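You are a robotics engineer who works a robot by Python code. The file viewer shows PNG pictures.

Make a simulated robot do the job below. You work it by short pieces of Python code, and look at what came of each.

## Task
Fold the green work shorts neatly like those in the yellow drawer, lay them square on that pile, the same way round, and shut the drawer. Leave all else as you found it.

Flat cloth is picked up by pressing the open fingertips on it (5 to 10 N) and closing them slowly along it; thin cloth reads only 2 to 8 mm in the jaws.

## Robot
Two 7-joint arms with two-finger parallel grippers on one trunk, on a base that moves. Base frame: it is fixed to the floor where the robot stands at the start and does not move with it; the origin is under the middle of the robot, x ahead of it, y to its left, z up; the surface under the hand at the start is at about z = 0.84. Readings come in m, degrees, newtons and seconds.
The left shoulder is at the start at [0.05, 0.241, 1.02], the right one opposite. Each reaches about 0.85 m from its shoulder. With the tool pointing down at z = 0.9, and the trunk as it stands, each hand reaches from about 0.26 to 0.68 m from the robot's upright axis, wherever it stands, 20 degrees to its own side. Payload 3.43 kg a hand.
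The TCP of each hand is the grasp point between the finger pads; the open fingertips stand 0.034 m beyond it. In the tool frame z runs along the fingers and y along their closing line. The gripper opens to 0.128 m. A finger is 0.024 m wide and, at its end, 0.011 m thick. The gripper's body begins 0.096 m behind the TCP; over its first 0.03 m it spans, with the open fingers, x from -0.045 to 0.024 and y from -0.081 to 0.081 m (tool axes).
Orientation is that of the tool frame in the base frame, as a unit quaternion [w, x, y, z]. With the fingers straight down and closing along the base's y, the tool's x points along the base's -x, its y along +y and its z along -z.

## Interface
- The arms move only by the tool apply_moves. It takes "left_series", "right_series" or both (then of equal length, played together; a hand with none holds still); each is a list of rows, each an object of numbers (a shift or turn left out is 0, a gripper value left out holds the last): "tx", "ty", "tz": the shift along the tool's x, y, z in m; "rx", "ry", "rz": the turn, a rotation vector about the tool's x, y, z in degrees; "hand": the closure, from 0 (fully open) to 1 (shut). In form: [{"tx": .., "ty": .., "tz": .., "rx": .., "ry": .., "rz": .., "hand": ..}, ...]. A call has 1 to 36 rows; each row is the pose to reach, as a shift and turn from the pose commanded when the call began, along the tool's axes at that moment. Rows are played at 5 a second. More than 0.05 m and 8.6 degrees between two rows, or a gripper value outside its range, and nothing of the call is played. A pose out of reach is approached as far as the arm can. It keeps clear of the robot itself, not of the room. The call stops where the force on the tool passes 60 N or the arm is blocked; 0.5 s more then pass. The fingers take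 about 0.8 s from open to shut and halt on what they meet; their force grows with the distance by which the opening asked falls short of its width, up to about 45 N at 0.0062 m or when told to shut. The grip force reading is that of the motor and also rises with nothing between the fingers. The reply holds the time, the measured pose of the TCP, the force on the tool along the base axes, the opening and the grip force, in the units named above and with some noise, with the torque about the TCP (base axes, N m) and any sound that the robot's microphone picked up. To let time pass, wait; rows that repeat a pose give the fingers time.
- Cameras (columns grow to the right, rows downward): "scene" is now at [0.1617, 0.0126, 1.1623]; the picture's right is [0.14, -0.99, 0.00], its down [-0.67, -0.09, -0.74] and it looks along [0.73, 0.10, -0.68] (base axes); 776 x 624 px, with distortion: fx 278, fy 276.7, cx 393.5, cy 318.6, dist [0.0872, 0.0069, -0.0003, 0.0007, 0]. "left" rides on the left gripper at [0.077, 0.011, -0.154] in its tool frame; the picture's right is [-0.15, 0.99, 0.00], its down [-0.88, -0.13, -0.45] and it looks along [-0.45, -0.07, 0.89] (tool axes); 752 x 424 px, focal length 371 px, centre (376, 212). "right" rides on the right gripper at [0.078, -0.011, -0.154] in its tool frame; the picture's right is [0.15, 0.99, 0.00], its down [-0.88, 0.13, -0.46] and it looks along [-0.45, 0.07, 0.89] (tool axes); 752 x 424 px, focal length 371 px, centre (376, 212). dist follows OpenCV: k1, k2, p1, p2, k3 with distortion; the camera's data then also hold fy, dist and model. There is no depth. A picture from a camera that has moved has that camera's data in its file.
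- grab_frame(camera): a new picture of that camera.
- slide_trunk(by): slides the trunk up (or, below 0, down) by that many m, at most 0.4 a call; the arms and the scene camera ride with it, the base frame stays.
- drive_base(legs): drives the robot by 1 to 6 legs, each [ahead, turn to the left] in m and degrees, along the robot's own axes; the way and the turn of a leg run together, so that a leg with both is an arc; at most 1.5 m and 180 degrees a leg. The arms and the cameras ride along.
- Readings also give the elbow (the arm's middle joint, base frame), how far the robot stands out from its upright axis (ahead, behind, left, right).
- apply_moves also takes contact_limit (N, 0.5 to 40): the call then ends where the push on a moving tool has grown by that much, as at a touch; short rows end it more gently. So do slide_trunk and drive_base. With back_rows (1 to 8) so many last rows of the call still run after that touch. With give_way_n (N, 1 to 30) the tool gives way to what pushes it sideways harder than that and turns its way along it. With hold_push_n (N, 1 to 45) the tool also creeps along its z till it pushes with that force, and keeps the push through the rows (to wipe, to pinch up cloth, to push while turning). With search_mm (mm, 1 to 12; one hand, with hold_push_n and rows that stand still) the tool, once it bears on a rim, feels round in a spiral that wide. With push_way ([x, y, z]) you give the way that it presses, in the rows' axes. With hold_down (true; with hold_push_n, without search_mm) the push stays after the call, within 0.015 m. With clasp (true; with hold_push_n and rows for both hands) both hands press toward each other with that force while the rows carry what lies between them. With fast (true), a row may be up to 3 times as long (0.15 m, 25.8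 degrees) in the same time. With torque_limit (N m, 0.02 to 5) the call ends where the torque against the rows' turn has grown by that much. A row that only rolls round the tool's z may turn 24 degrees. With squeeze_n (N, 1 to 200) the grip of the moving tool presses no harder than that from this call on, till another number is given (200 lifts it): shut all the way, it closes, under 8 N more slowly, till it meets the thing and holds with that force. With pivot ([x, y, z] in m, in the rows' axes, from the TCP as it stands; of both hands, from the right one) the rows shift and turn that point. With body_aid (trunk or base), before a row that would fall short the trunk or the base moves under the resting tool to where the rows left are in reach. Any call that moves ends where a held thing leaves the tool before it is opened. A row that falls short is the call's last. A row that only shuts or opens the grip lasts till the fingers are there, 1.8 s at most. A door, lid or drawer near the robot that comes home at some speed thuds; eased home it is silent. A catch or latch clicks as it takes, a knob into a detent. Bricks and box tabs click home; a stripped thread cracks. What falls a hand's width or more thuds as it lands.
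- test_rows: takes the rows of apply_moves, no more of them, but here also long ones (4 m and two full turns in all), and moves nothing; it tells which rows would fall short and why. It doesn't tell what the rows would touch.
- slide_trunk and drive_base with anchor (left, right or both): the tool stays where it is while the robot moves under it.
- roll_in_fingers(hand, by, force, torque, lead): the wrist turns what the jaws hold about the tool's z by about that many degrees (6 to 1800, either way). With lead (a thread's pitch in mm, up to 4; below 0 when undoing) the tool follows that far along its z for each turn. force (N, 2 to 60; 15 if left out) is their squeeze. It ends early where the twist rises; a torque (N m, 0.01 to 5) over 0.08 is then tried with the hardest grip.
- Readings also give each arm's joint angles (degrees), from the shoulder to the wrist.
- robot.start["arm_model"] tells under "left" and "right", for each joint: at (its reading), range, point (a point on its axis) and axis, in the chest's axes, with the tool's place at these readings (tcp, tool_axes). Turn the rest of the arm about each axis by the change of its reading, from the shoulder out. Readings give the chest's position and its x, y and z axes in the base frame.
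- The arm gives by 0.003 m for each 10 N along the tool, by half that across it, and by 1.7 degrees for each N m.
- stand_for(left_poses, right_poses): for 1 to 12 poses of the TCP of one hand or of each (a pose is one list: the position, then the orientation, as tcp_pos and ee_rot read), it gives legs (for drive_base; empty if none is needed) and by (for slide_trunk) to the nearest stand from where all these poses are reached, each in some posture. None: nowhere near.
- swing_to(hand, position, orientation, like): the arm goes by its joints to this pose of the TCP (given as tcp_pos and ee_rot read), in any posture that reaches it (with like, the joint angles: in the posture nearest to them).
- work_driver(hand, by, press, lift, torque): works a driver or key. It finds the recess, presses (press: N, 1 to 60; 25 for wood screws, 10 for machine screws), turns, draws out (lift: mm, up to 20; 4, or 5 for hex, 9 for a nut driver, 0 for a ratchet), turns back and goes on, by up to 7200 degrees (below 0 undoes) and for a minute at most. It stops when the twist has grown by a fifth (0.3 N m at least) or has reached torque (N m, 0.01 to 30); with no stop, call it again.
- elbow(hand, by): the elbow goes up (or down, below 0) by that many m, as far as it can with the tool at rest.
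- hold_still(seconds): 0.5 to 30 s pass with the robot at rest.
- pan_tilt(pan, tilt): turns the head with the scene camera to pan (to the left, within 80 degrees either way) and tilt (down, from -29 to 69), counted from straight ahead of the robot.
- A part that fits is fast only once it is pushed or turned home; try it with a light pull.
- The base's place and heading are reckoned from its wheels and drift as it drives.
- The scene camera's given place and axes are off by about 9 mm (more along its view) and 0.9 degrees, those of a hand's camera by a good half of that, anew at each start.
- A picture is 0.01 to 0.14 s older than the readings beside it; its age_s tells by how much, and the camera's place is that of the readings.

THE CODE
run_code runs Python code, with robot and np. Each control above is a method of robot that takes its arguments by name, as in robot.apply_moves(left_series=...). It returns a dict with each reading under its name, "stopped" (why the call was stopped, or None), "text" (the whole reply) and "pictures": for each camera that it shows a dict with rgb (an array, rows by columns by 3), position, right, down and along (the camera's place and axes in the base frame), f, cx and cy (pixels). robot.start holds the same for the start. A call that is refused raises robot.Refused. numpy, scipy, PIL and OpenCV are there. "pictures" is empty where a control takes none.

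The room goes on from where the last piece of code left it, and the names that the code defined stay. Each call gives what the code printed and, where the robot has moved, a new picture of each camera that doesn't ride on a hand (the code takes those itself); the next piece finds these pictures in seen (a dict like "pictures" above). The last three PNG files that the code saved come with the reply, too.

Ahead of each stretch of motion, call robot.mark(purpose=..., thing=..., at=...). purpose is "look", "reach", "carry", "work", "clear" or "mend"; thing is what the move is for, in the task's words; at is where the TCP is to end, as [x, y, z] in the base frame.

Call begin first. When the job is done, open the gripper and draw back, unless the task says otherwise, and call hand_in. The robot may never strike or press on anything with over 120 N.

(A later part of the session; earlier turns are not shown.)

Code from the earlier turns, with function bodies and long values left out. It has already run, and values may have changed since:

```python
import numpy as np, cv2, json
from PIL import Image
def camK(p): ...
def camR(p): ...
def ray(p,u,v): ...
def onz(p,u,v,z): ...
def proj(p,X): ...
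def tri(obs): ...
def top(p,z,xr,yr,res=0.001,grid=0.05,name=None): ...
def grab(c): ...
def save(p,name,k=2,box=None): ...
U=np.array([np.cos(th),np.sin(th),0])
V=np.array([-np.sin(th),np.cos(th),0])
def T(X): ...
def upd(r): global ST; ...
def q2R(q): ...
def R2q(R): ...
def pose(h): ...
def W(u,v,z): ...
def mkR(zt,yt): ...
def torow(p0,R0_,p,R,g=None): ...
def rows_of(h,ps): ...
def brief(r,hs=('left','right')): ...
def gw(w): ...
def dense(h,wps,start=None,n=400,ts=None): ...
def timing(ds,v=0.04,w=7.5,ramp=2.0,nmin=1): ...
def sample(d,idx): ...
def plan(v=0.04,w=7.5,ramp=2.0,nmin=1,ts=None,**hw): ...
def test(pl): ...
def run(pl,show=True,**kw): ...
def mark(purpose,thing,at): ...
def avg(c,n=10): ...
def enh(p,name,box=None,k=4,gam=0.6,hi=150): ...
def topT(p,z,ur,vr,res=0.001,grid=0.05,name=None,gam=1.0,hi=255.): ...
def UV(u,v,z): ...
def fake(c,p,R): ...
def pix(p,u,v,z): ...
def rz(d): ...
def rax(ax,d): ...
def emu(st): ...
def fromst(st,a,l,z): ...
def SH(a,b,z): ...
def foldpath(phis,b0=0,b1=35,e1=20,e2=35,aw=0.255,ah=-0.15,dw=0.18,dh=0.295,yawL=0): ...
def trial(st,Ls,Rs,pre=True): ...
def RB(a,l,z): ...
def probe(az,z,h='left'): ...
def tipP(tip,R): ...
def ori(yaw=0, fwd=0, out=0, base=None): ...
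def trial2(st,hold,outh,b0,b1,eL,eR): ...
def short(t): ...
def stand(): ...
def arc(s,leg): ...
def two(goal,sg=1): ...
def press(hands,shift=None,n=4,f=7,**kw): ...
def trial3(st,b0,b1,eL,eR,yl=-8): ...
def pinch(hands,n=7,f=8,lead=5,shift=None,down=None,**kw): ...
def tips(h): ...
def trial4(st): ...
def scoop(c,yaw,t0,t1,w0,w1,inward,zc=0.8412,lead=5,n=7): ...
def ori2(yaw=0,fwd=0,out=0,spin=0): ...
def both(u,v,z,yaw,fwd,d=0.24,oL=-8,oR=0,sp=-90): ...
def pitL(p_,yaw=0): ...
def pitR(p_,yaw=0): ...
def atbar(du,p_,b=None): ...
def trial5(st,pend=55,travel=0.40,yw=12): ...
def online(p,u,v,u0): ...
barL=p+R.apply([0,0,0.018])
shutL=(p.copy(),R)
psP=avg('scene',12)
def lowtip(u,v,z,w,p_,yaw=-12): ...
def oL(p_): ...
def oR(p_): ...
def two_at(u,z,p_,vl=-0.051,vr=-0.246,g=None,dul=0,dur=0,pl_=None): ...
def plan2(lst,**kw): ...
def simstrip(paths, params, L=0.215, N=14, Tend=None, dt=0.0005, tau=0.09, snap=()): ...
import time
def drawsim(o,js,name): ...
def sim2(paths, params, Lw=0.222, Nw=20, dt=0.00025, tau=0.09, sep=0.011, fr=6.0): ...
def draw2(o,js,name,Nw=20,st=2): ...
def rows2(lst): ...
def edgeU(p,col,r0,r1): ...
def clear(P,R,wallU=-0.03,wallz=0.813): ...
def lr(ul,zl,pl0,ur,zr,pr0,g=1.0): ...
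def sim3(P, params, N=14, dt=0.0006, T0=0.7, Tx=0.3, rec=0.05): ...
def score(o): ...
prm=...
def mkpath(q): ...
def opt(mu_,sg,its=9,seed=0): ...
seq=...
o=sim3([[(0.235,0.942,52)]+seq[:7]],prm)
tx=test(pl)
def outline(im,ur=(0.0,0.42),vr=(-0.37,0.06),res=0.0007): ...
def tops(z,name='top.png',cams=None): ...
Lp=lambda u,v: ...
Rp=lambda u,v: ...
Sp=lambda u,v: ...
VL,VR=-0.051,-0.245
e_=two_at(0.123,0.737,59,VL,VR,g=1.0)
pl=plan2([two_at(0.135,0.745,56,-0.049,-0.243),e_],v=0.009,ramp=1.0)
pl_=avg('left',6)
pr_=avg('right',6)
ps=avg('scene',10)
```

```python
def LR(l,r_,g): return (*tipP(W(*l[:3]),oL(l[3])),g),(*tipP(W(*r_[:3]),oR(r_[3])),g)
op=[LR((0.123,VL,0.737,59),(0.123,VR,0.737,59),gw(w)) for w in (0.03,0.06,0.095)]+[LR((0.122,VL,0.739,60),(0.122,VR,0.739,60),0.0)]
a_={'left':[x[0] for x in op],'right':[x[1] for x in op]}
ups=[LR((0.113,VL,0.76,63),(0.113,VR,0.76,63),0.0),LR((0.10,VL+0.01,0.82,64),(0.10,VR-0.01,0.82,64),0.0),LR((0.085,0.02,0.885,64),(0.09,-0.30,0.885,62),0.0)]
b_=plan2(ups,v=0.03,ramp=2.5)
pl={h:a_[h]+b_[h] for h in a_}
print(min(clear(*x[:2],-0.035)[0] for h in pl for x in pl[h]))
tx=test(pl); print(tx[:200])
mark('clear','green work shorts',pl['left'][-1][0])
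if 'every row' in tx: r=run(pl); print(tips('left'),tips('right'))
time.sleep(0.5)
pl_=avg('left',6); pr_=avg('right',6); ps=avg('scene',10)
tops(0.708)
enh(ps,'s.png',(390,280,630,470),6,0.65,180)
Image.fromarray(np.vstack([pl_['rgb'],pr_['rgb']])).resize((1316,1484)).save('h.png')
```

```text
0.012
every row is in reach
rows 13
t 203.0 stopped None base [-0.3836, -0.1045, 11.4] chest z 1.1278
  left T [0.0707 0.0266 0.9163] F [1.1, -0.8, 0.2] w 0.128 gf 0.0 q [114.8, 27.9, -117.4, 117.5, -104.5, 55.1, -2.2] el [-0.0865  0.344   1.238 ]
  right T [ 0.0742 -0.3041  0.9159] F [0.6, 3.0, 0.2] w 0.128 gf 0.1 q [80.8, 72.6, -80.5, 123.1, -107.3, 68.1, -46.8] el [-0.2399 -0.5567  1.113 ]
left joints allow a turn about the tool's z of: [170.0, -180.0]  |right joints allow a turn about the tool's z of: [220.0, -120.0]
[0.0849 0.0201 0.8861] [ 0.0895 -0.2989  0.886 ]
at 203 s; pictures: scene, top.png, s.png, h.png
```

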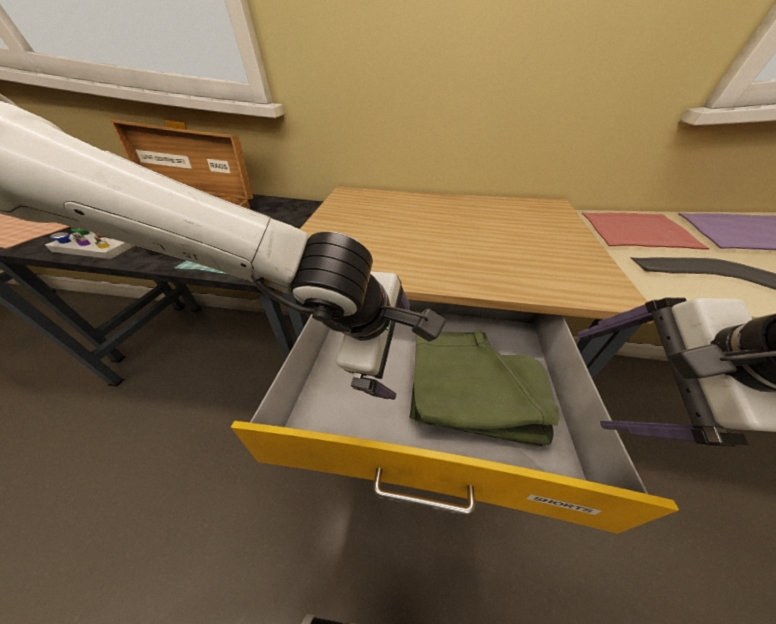

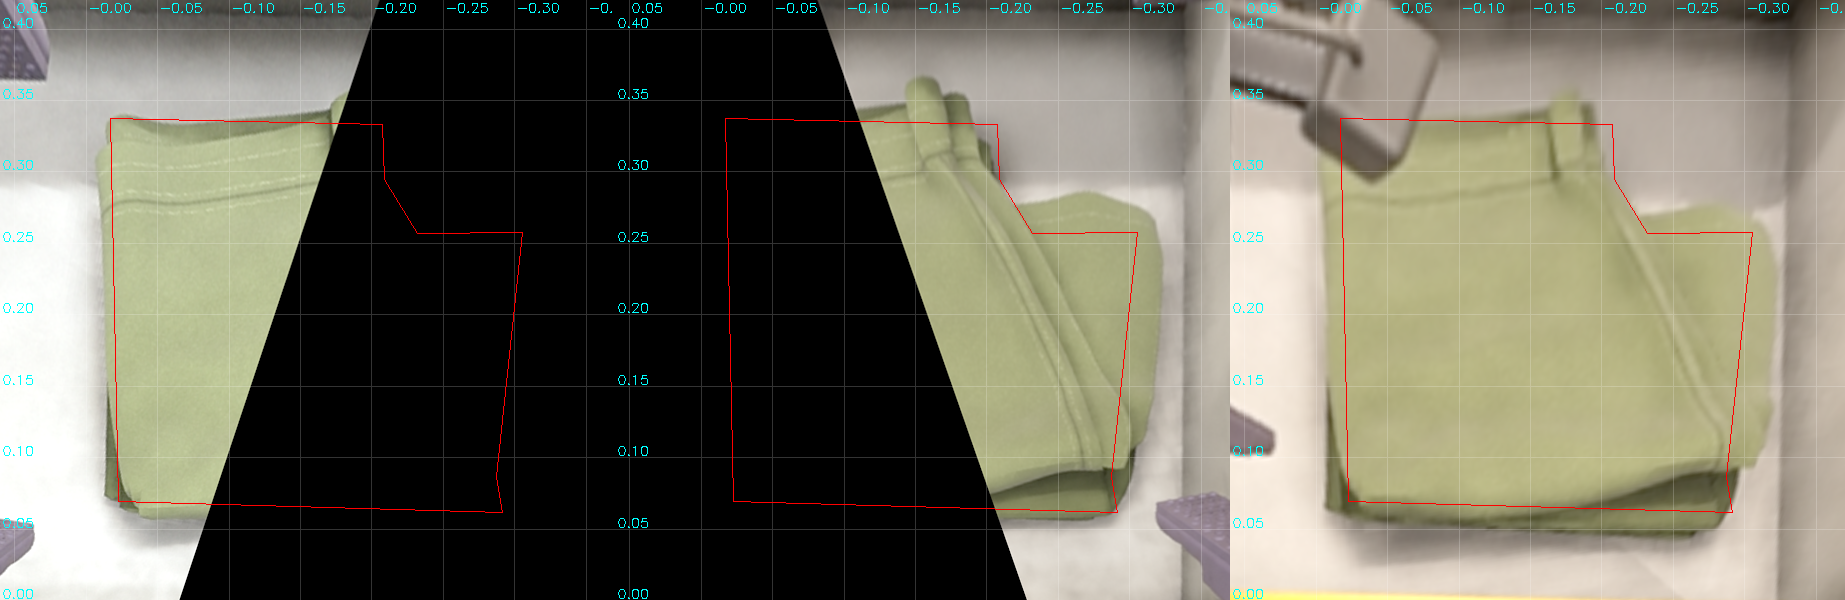

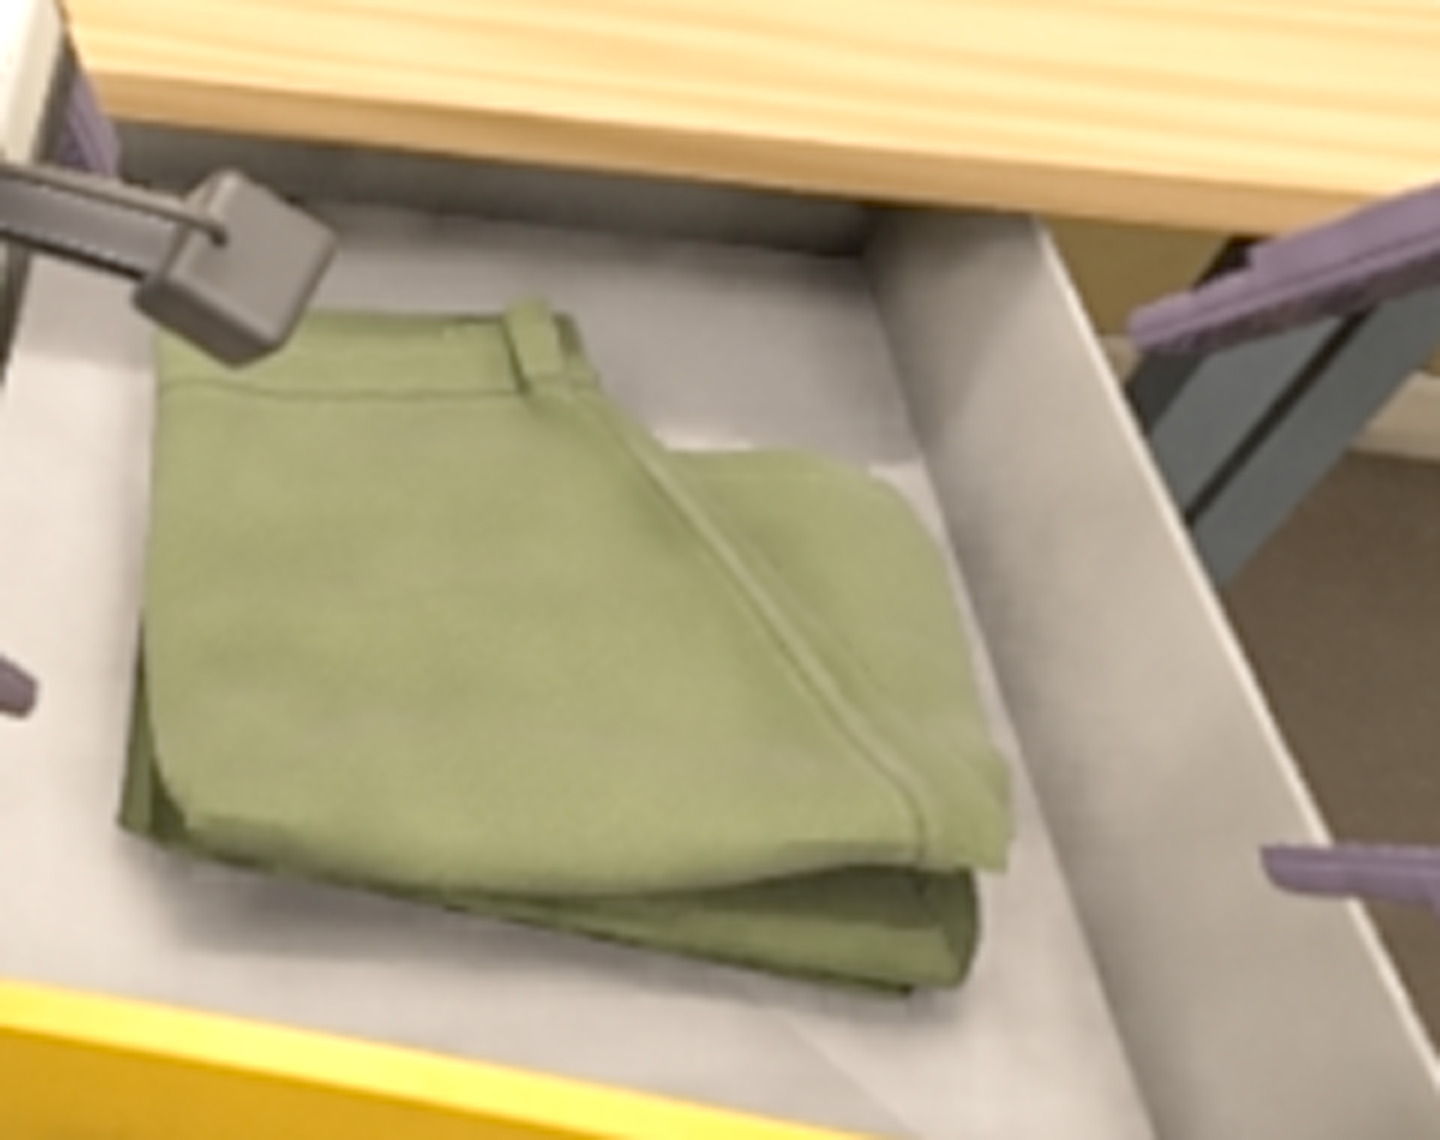

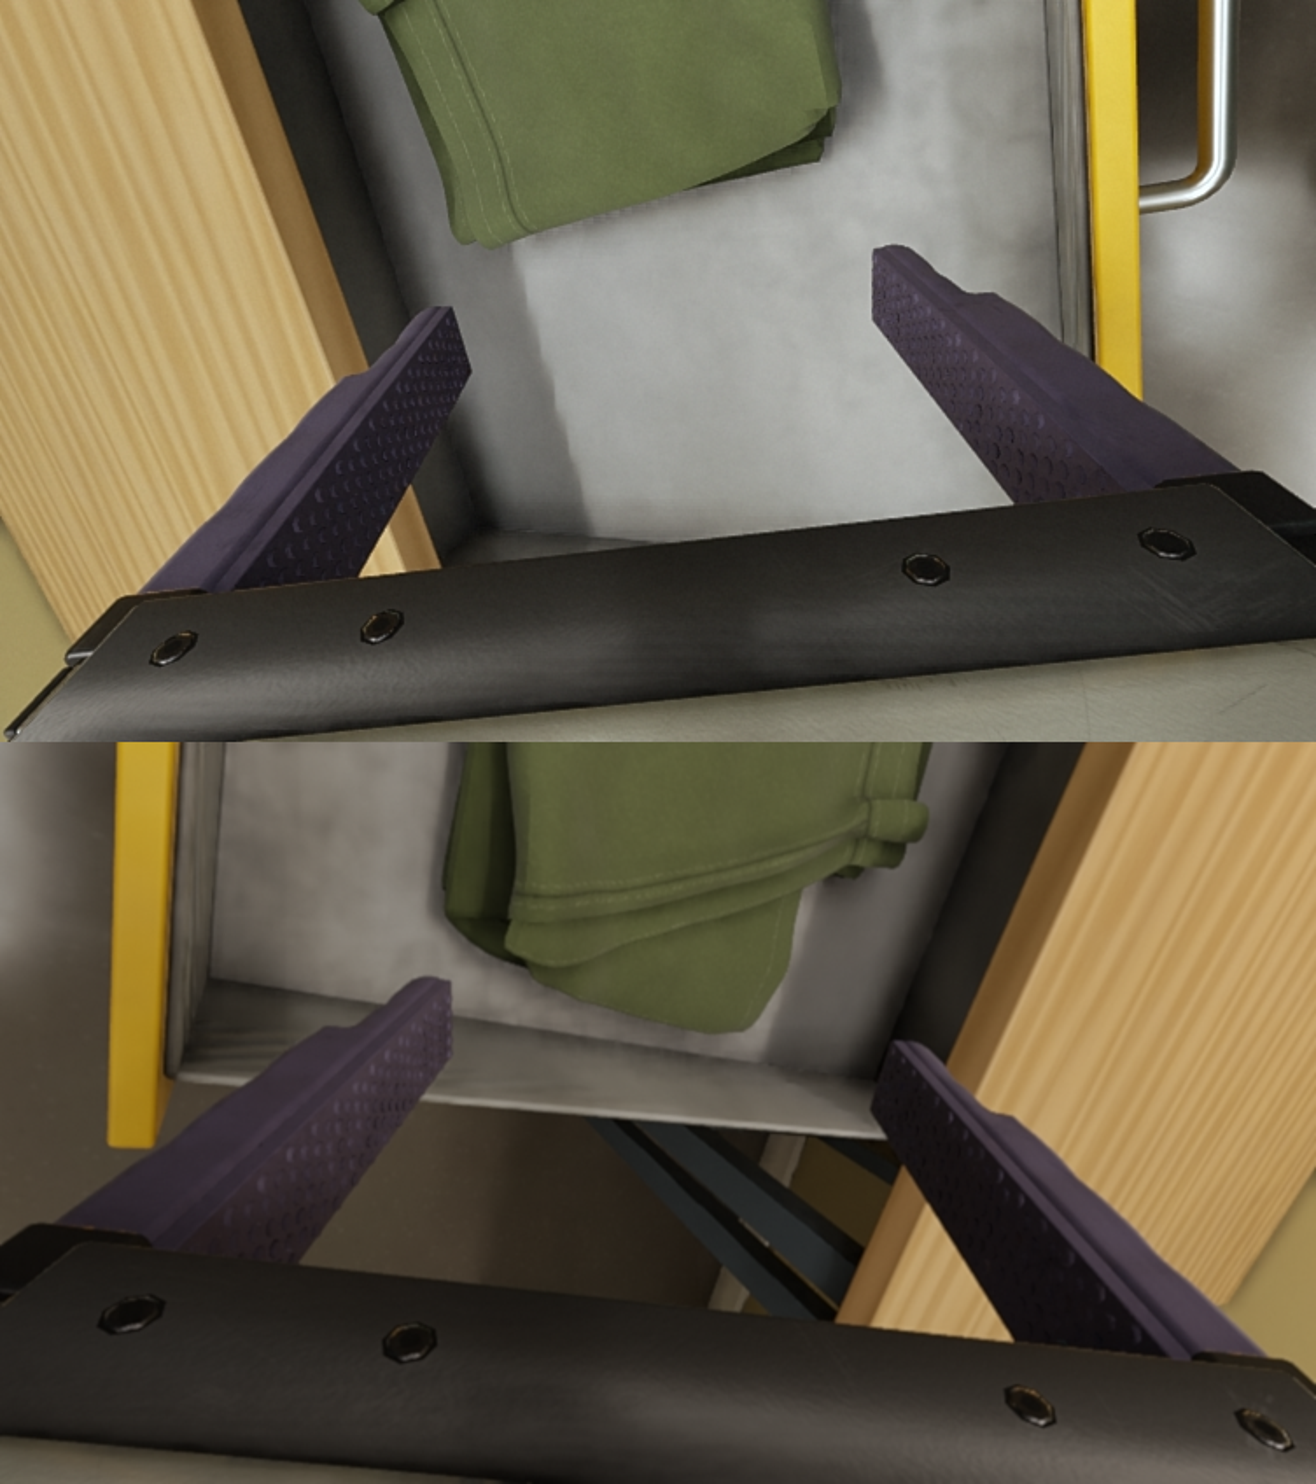

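```python
pr_=avg('right',12); enh(pr_,'r.png',(230,0,560,190),4.5,0.6,150)
pl_=avg('left',12); enh(pl_,'l.png',(190,0,520,170),4.5,0.6,150)
ps=avg('scene',20); enh(ps,'s.png',(490,370,580,460),12,0.6,150)
Sp=lambda u,v:(ps,390+u/6,280+v/6); Rh=lambda u,v:(pr_,u/1.75,(v-742)/1.75); Lh=lambda u,v:(pl_,u/1.75,v/1.75)
for n,o_ in (('front right corner',[Rh(507,946),Sp(1003,868)]),('seam at fold',[Rh(513,895),Sp(925,858)]),('curl base',[Rh(866,800),Sp(520,388)]),('curl tip',[Rh(918,803),Sp(505,315)]),('front left',[Lh(836,104),Sp(195,838)]),('pile FR',[Rh(446,908),Sp(965,982)]),('hem bump',[Rh(793,930),Sp(790,447)])):
    X,e=tri(o_); print(n,T(X),np.round(e,4))
```

```text
front right corner [ 0.0845 -0.2943  0.7293] [0.0033 0.0033]
seam at fold [ 0.0816 -0.2694  0.7328] [0.0029 0.0029]
curl base [ 0.2822 -0.1626  0.7275] [0.0035 0.0035]
curl tip [ 0.3094 -0.1556  0.7433] [0.0027 0.0027]
front left [ 0.0586 -0.0357  0.715 ] [0.0011 0.0011]
pile FR [ 0.0601 -0.2863  0.6976] [0.0034 0.0034]
hem bump [ 0.221  -0.2469  0.7731] [0.0025 0.0025]
at 203 s; pictures: r.png, l.png, s.png
```

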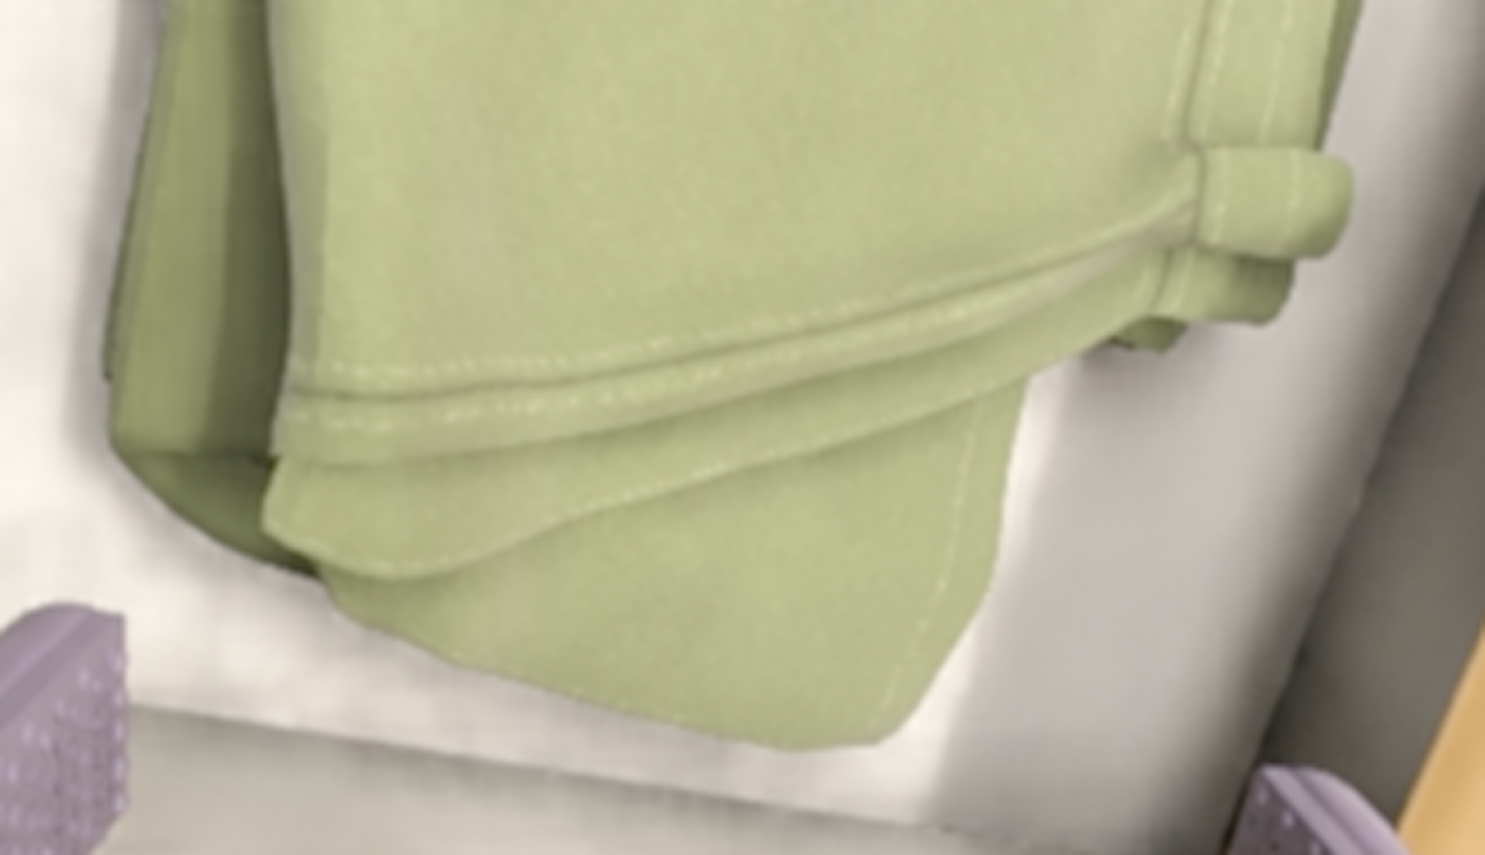

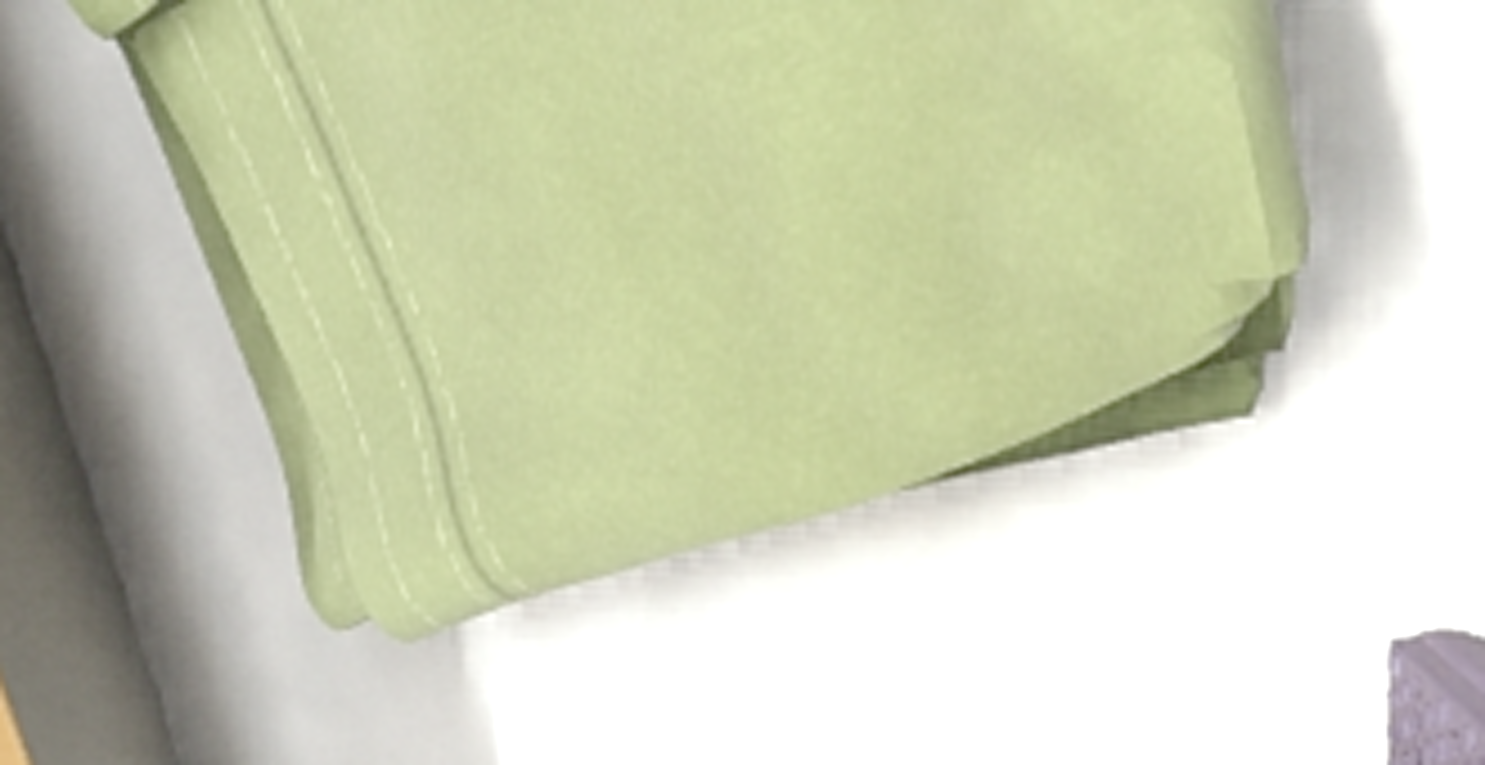

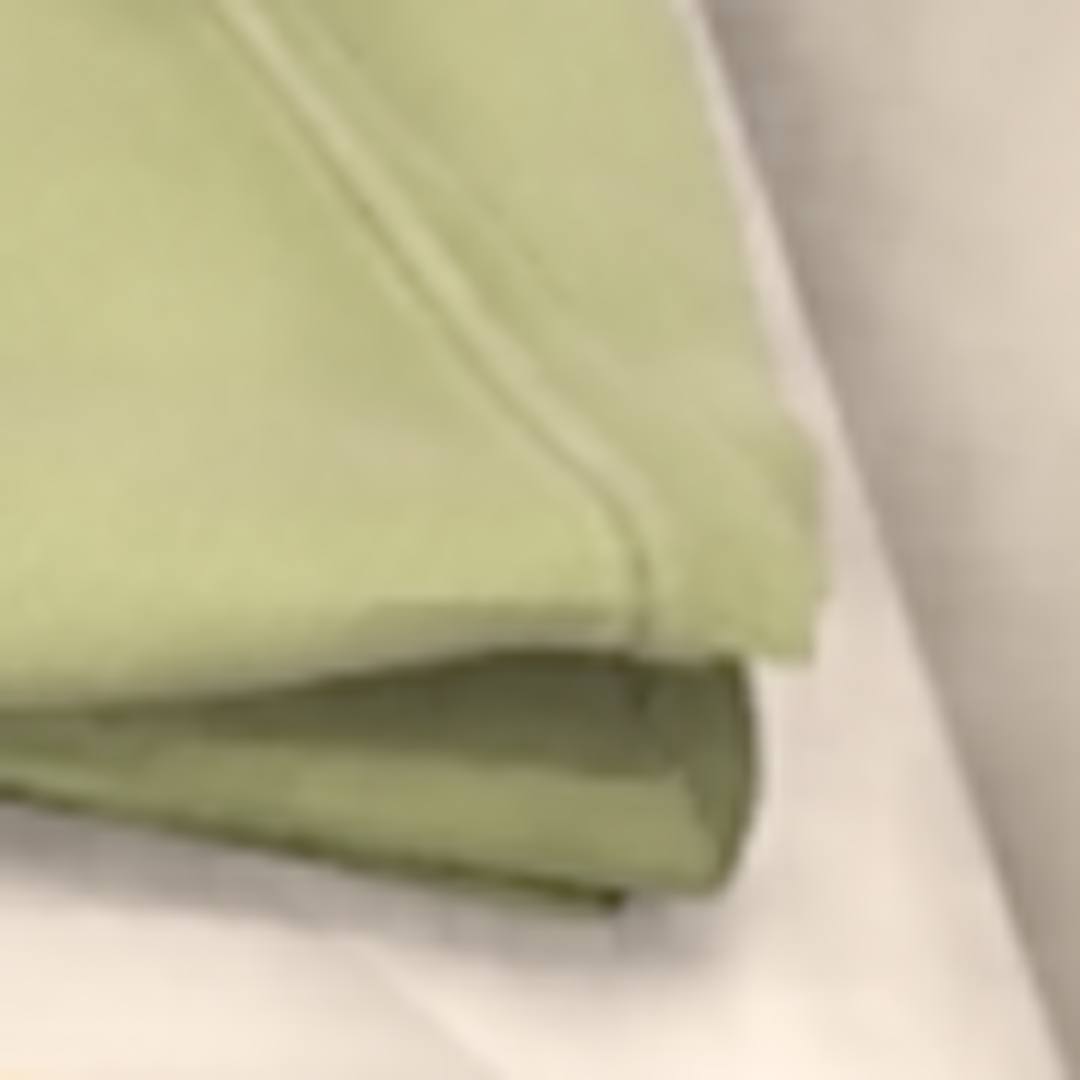

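```python
Rpat=rax(U,6)*pitR(90,0)
print(T(Rpat.apply([0,0,1])),T(Rpat.apply([0,1,0])))
patw=0.118
def patp(z): return tipP(W(0.158,-0.258,z),Rpat)
lw=[(*tipP(W(0.0,0.008,0.89),pitL(66,-4)),gw(0.06)),(*tipP(W(-0.078,0.003,0.845),pitL(68)),gw(0.034))]
rw=[(*tipP(W(0.14,-0.27,0.82),rax(U,7)*pitR(80,4)),gw(patw)),(*patp(0.742),gw(patw))]
pl=plan(v=0.035,ramp=2.0,left=lw,right=rw); tx=test(pl); print(tx[:300])
print(clear(*patp(0.70),-0.035))
mark('reach','green work shorts',patp(0.742)[0])
if 'every row' in tx:
    r=run(pl)
    mark('work','green work shorts',patp(0.703)[0])
    p2=plan(v=0.005,ramp=0.5,right=[(*patp(0.698),None)])
    r=run(p2,contact_limit=6); print(tips('right'))
    pr_=avg('right',6); save(pr_,'r.png',1.5)
    pl_=avg('left',4); save(pl_,'l.png',1.5)
```

```text
[-0.      0.1045 -0.9945] [ 1.  0. -0.]
every row is in reach
(np.float64(0.112), np.float64(-0.325), np.float64(0.825))
rows 8
t 205.1 stopped None base [-0.3837, -0.1045, 11.4] chest z 1.129
  left T [-0.0904  0.0029  0.8768] F [2.8, 1.3, 1.4] w 0.0355 gf 0.1 q [115.3, 6.4, -114.4, 134.4, -105.0, 70.7, 40.2] el [-0.0629  0.2318  1.254 ]
  right T [ 0.1577 -0.2625  0.7748] F [-0.3, -0.6, 2.1] w 0.119 gf 0.1 q [74.3, 36.7, -85.7, 70.7, -95.3, 77.6, -57.0] el [-0.0992 -0.4359  1.06  ]
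left joints allow a turn about the tool's z of: [220.0, -140.0]  |right joints allow a turn about the tool's z of: [230.0, -110.0]
rows 10
t 207.6 stopped stopped in row 10 (right hand): the force on the tool changed by as much as was asked; the commanded pose now lies on the row's line, as far along as the tool got base [-0.3837, -0.1045, 11.4] chest z 1.129
  right T [ 0.1578 -0.2611  0.743 ] F [0.1, -0.2, 5.5] w 0.1161 gf 0.1 q [71.4, 34.7, -86.3, 67.0, -96.2, 74.8, -58.7] el [-0.0974 -0.4271  1.045 ]
right joints allow a turn about the tool's z of: [230.0, -110.0]  |stopped in row 10 (right hand): the force on the tool changed by as much as was asked; the commanded pose now lies on the row's line, as far along as the tool got
[ 0.1577 -0.2576  0.7092]
at 208 s; pictures: scene, r.png, l.png
```

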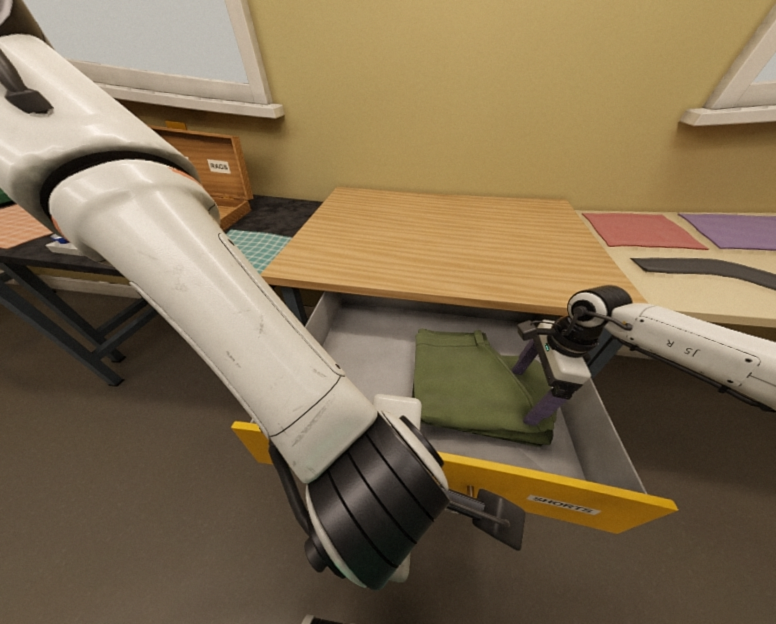

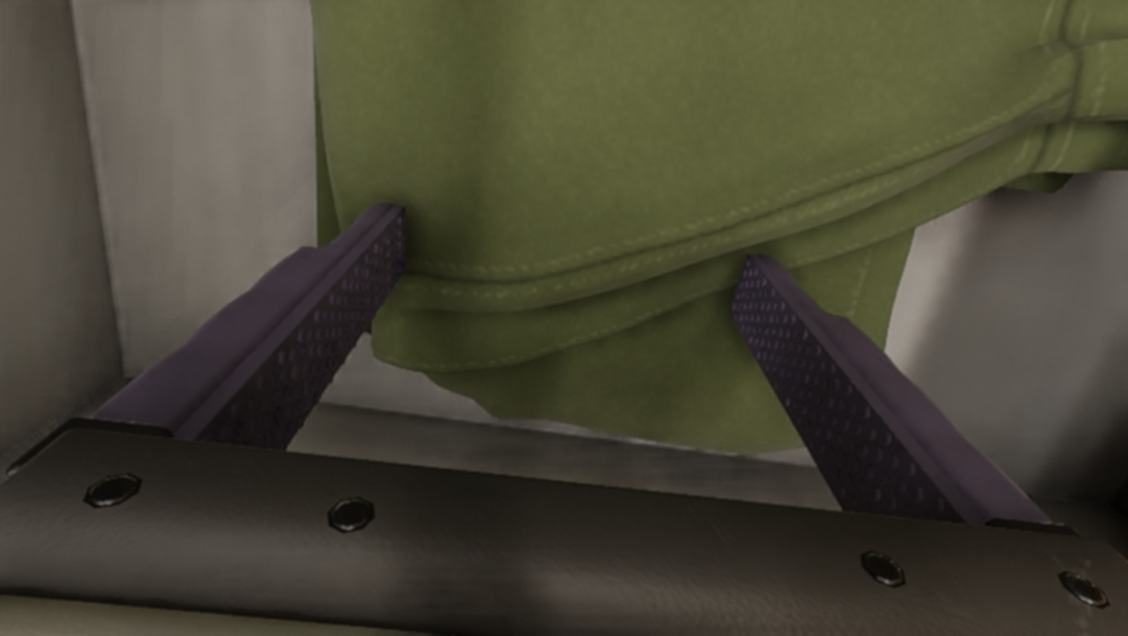

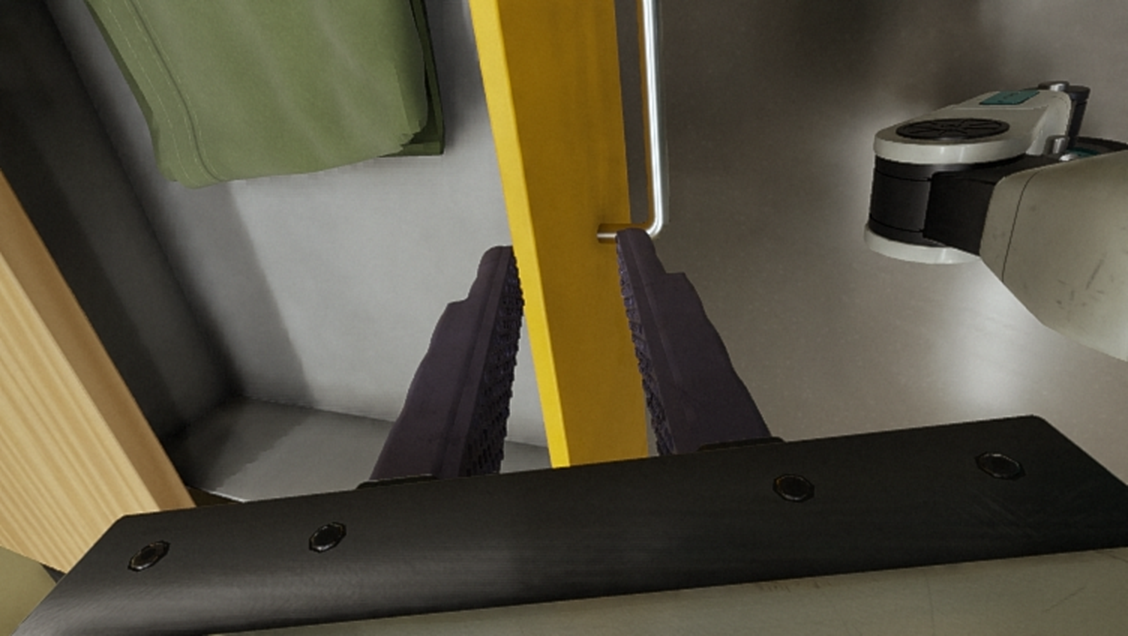

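```python
print('bar',T(onz(pl_,655/1.5,100/1.5,0.723)),T(onz(pl_,660/1.5,200/1.5,0.723)),'bracket',T(onz(pl_,610/1.5,233/1.5,0.723)))
print('front outer top',T(onz(pl_,522/1.5,150/1.5,0.813)),'inner',T(onz(pl_,494/1.5,150/1.5,0.813)))
bN=barL-0.002*V*0
G=atbar(0.417,63); print(T(G[0]),T(G[0]+G[1].apply([0,0,0.034])))
Vg=-0.004
def atb(du,p_,dv=Vg): 
    P,R=atbar(du,p_); return P+dv*V,R
lw=[(*tipP(W(-0.090,Vg,0.785),pitL(69)),gw(0.034)),(*tipP(W(-0.090,Vg,0.738),pitL(67)),gw(0.034)),(*atb(0.417,63),gw(0.034))]
rw=[(*patp(0.78),None),(*tipP(W(0.12,-0.33,0.90),rax(U,4)*pitR(80,0)),0.0),(*tipP(W(0.06,-0.40,0.95),pitR(72,0)),0.0)]
pl=plan(v=0.028,ramp=2.5,left=lw,right=rw); print(test(pl)[:300])
cl=[(*atb(0.33,50),None),(*atb(0.255,41),None),(*atb(0.126,28),None),(shutL[0]+Vg*V,shutL[1],None)]
print(test(plan(v=0.04,left=lw+cl))[:300])
print(T(shutL[0]),T(shutL[1].apply([0,0,1])),T(atb(0,28)[0]))
```

```text
bar [-0.0857 -0.039   0.723 ] [-0.0847  0.0125  0.723 ] bracket [-0.0539  0.0312  0.723 ]
front outer top [-0.0534 -0.0365  0.813 ] inner [-0.0407 -0.0374  0.813 ]
[-9.27e-02 -3.00e-04  7.39e-01] [-7.720e-02 -3.000e-04  7.087e-01]
every row is in reach
every row is in reach
[ 3.167e-01 -2.000e-04  7.315e-01] [ 0.8812 -0.0065 -0.4727] [ 0.3166 -0.0043  0.7314]
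at 208 s; pictures: scene
```

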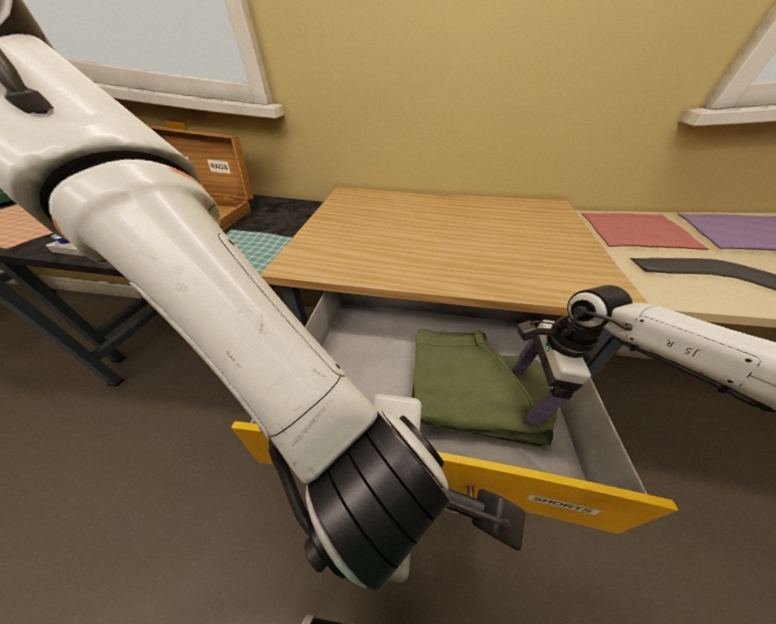

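```python
lw=[(*tipP(W(-0.090,Vg,0.785),pitL(69)),gw(0.03)),(*tipP(W(-0.091,Vg,0.738),pitL(67)),gw(0.03)),(*atb(0.417,63),gw(0.03))]
pl=plan(v=0.028,ramp=2.5,left=lw,right=rw)
mark('reach','yellow drawer',lw[-1][0])
r=run(pl); print(tips('left'))
if not r['stopped'] and np.linalg.norm(pose('left')[0]-lw[-1][0])<0.004:
    r=run({'left':[(lw[-1][0],lw[-1][1],1.0)]})
pl_=avg('left',4); pr_=avg('right',8); ps=avg('scene',12)
save(pl_,'l.png',1.2)
enh(ps,'s.png',(390,280,630,470),6,0.65,180)
tops(0.708,cams=(pr_,ps))
```

```text
rows 15
t 211.3 stopped None base [-0.3837, -0.1045, 11.4] chest z 1.1288
  left T [-0.0923 -0.0043  0.7389] F [-0.7, 0.3, 0.6] w 0.0296 gf 0.0 q [95.2, -7.2, -133.5, 124.2, -132.2, 73.3, 56.9] el [-0.042  0.161  1.143]
  right T [ 0.0484 -0.4001  0.9813] F [1.6, 3.4, 0.6] w 0.128 gf 0.0 q [89.2, 77.6, -74.2, 115.4, -94.6, 89.3, -52.8] el [-0.2651 -0.5647  1.133 ]
left joints allow a turn about the tool's z of: [40.0, -160.0]  |right joints allow a turn about the tool's z of: [220.0, -120.0]
[-0.0768 -0.0042  0.7087]
rows 1
t 212.3 stopped None base [-0.3836, -0.1045, 11.4] chest z 1.1288
  left T [-0.091  -0.004   0.7396] F [4.4, -0.3, 0.4] w 0.0117 gf 45.4 q [95.4, -6.6, -133.6, 124.5, -132.7, 72.7, 56.7] el [-0.0411  0.1649  1.144 ]
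left joints allow a turn about the tool's z of: [40.0, -160.0]
at 212 s; pictures: scene, l.png, s.png, top.png
```

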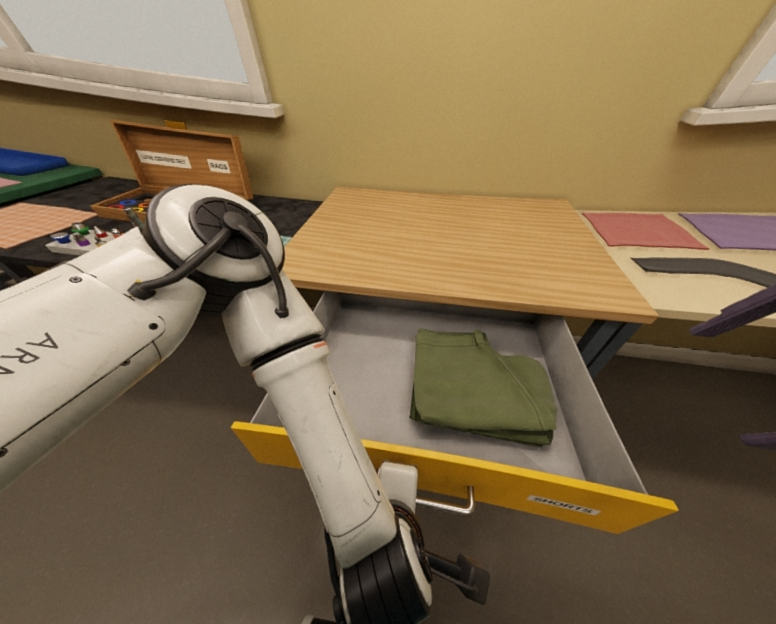

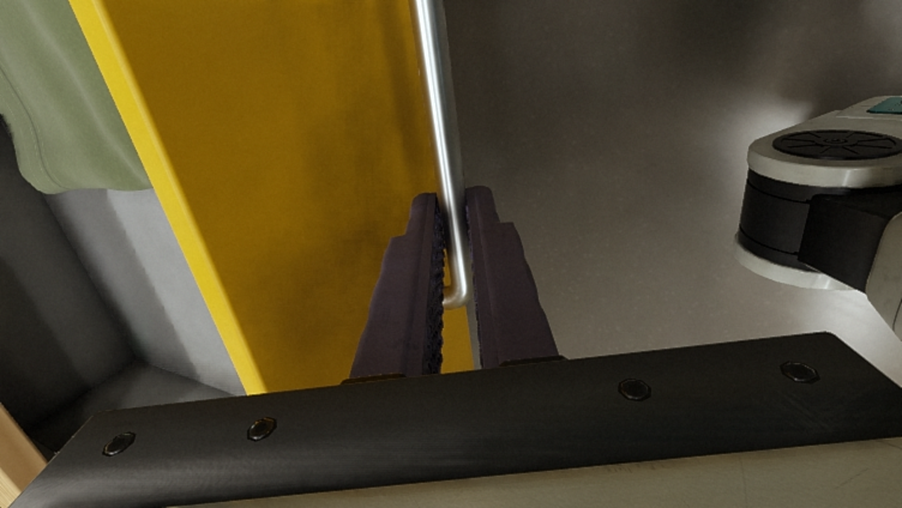

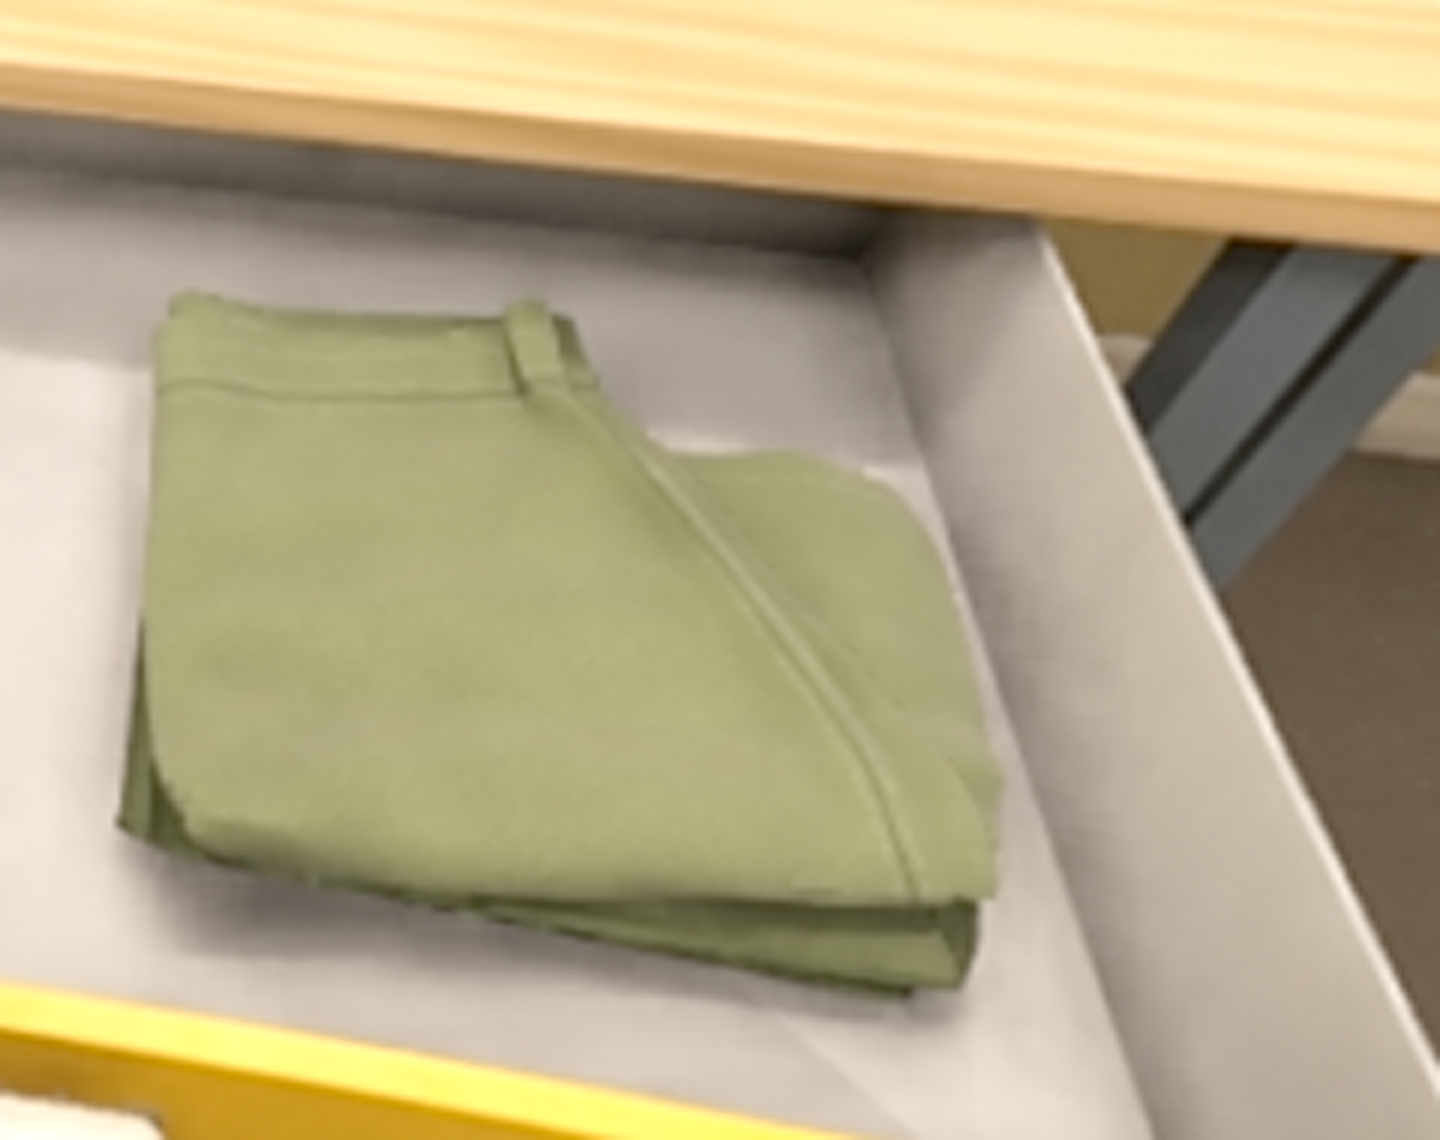

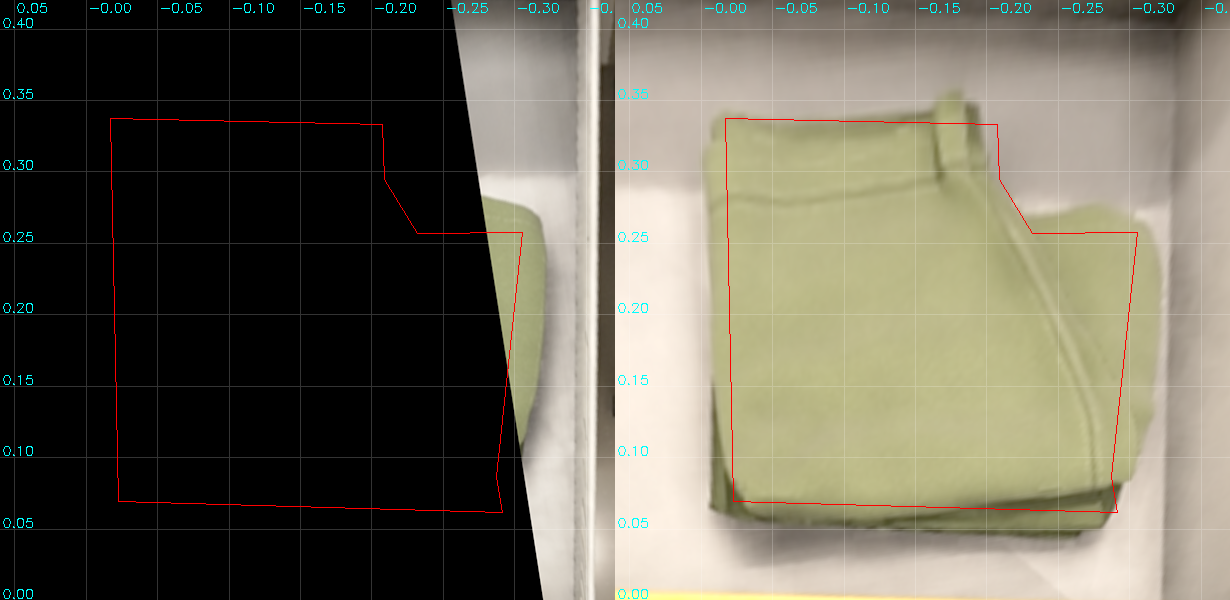

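```python
cl=[(*atb(0.33,52,Vg-0.001),None),(*atb(0.255,42,Vg-0.002),None),(*atb(0.126,28,Vg-0.003),None),(shutL[0]+(Vg-0.004)*V+0.002*U,shutL[1],None)]
pl=plan(v=0.035,ramp=5.0,left=cl); print(test(pl)[:200])
mark('work','yellow drawer',cl[-1][0])
r=run(pl,give_way_n=10); print(r['text'][-400:])
pl_=avg('left',4); save(pl_,'l.png',1.2)
```

```text
every row is in reach
rows 17
t 216.1 stopped None base [-0.3836, -0.1045, 11.4] chest z 1.1287
  left T [ 0.3174 -0.0091  0.7304] F [0.9, -1.4, 2.2] w 0.0117 gf 44.6 q [76.2, -11.3, -144.8, 41.9, -151.6, 39.5, 34.6] el [-0.058   0.1429  1.041 ]
left joints allow a turn about the tool's z of: [210.0, -150.0]
-94.7, 89.2, -52.8]
right_elbow: [-0.143, -0.607, 1.133]
left joints allow a turn about the tool's z of: [210.0, -150.0]
trunk travel left (down, up): [-0.3, 0.101]
robot x, y, heading: [-0.3836, -0.1045, 11.4]
stands out: [0.75, 0.28, 0.3, 0.6]
chest position: [-0.3847, -0.1058, 1.1287]
chest axes: [[0.9798, 0.1999, 0.0], [-0.1999, 0.9798, 0.0002], [0.0, -0.0002, 1.0]]
head pan, tilt: [7.9, 42.6]
at 216 s; pictures: scene, l.png
```

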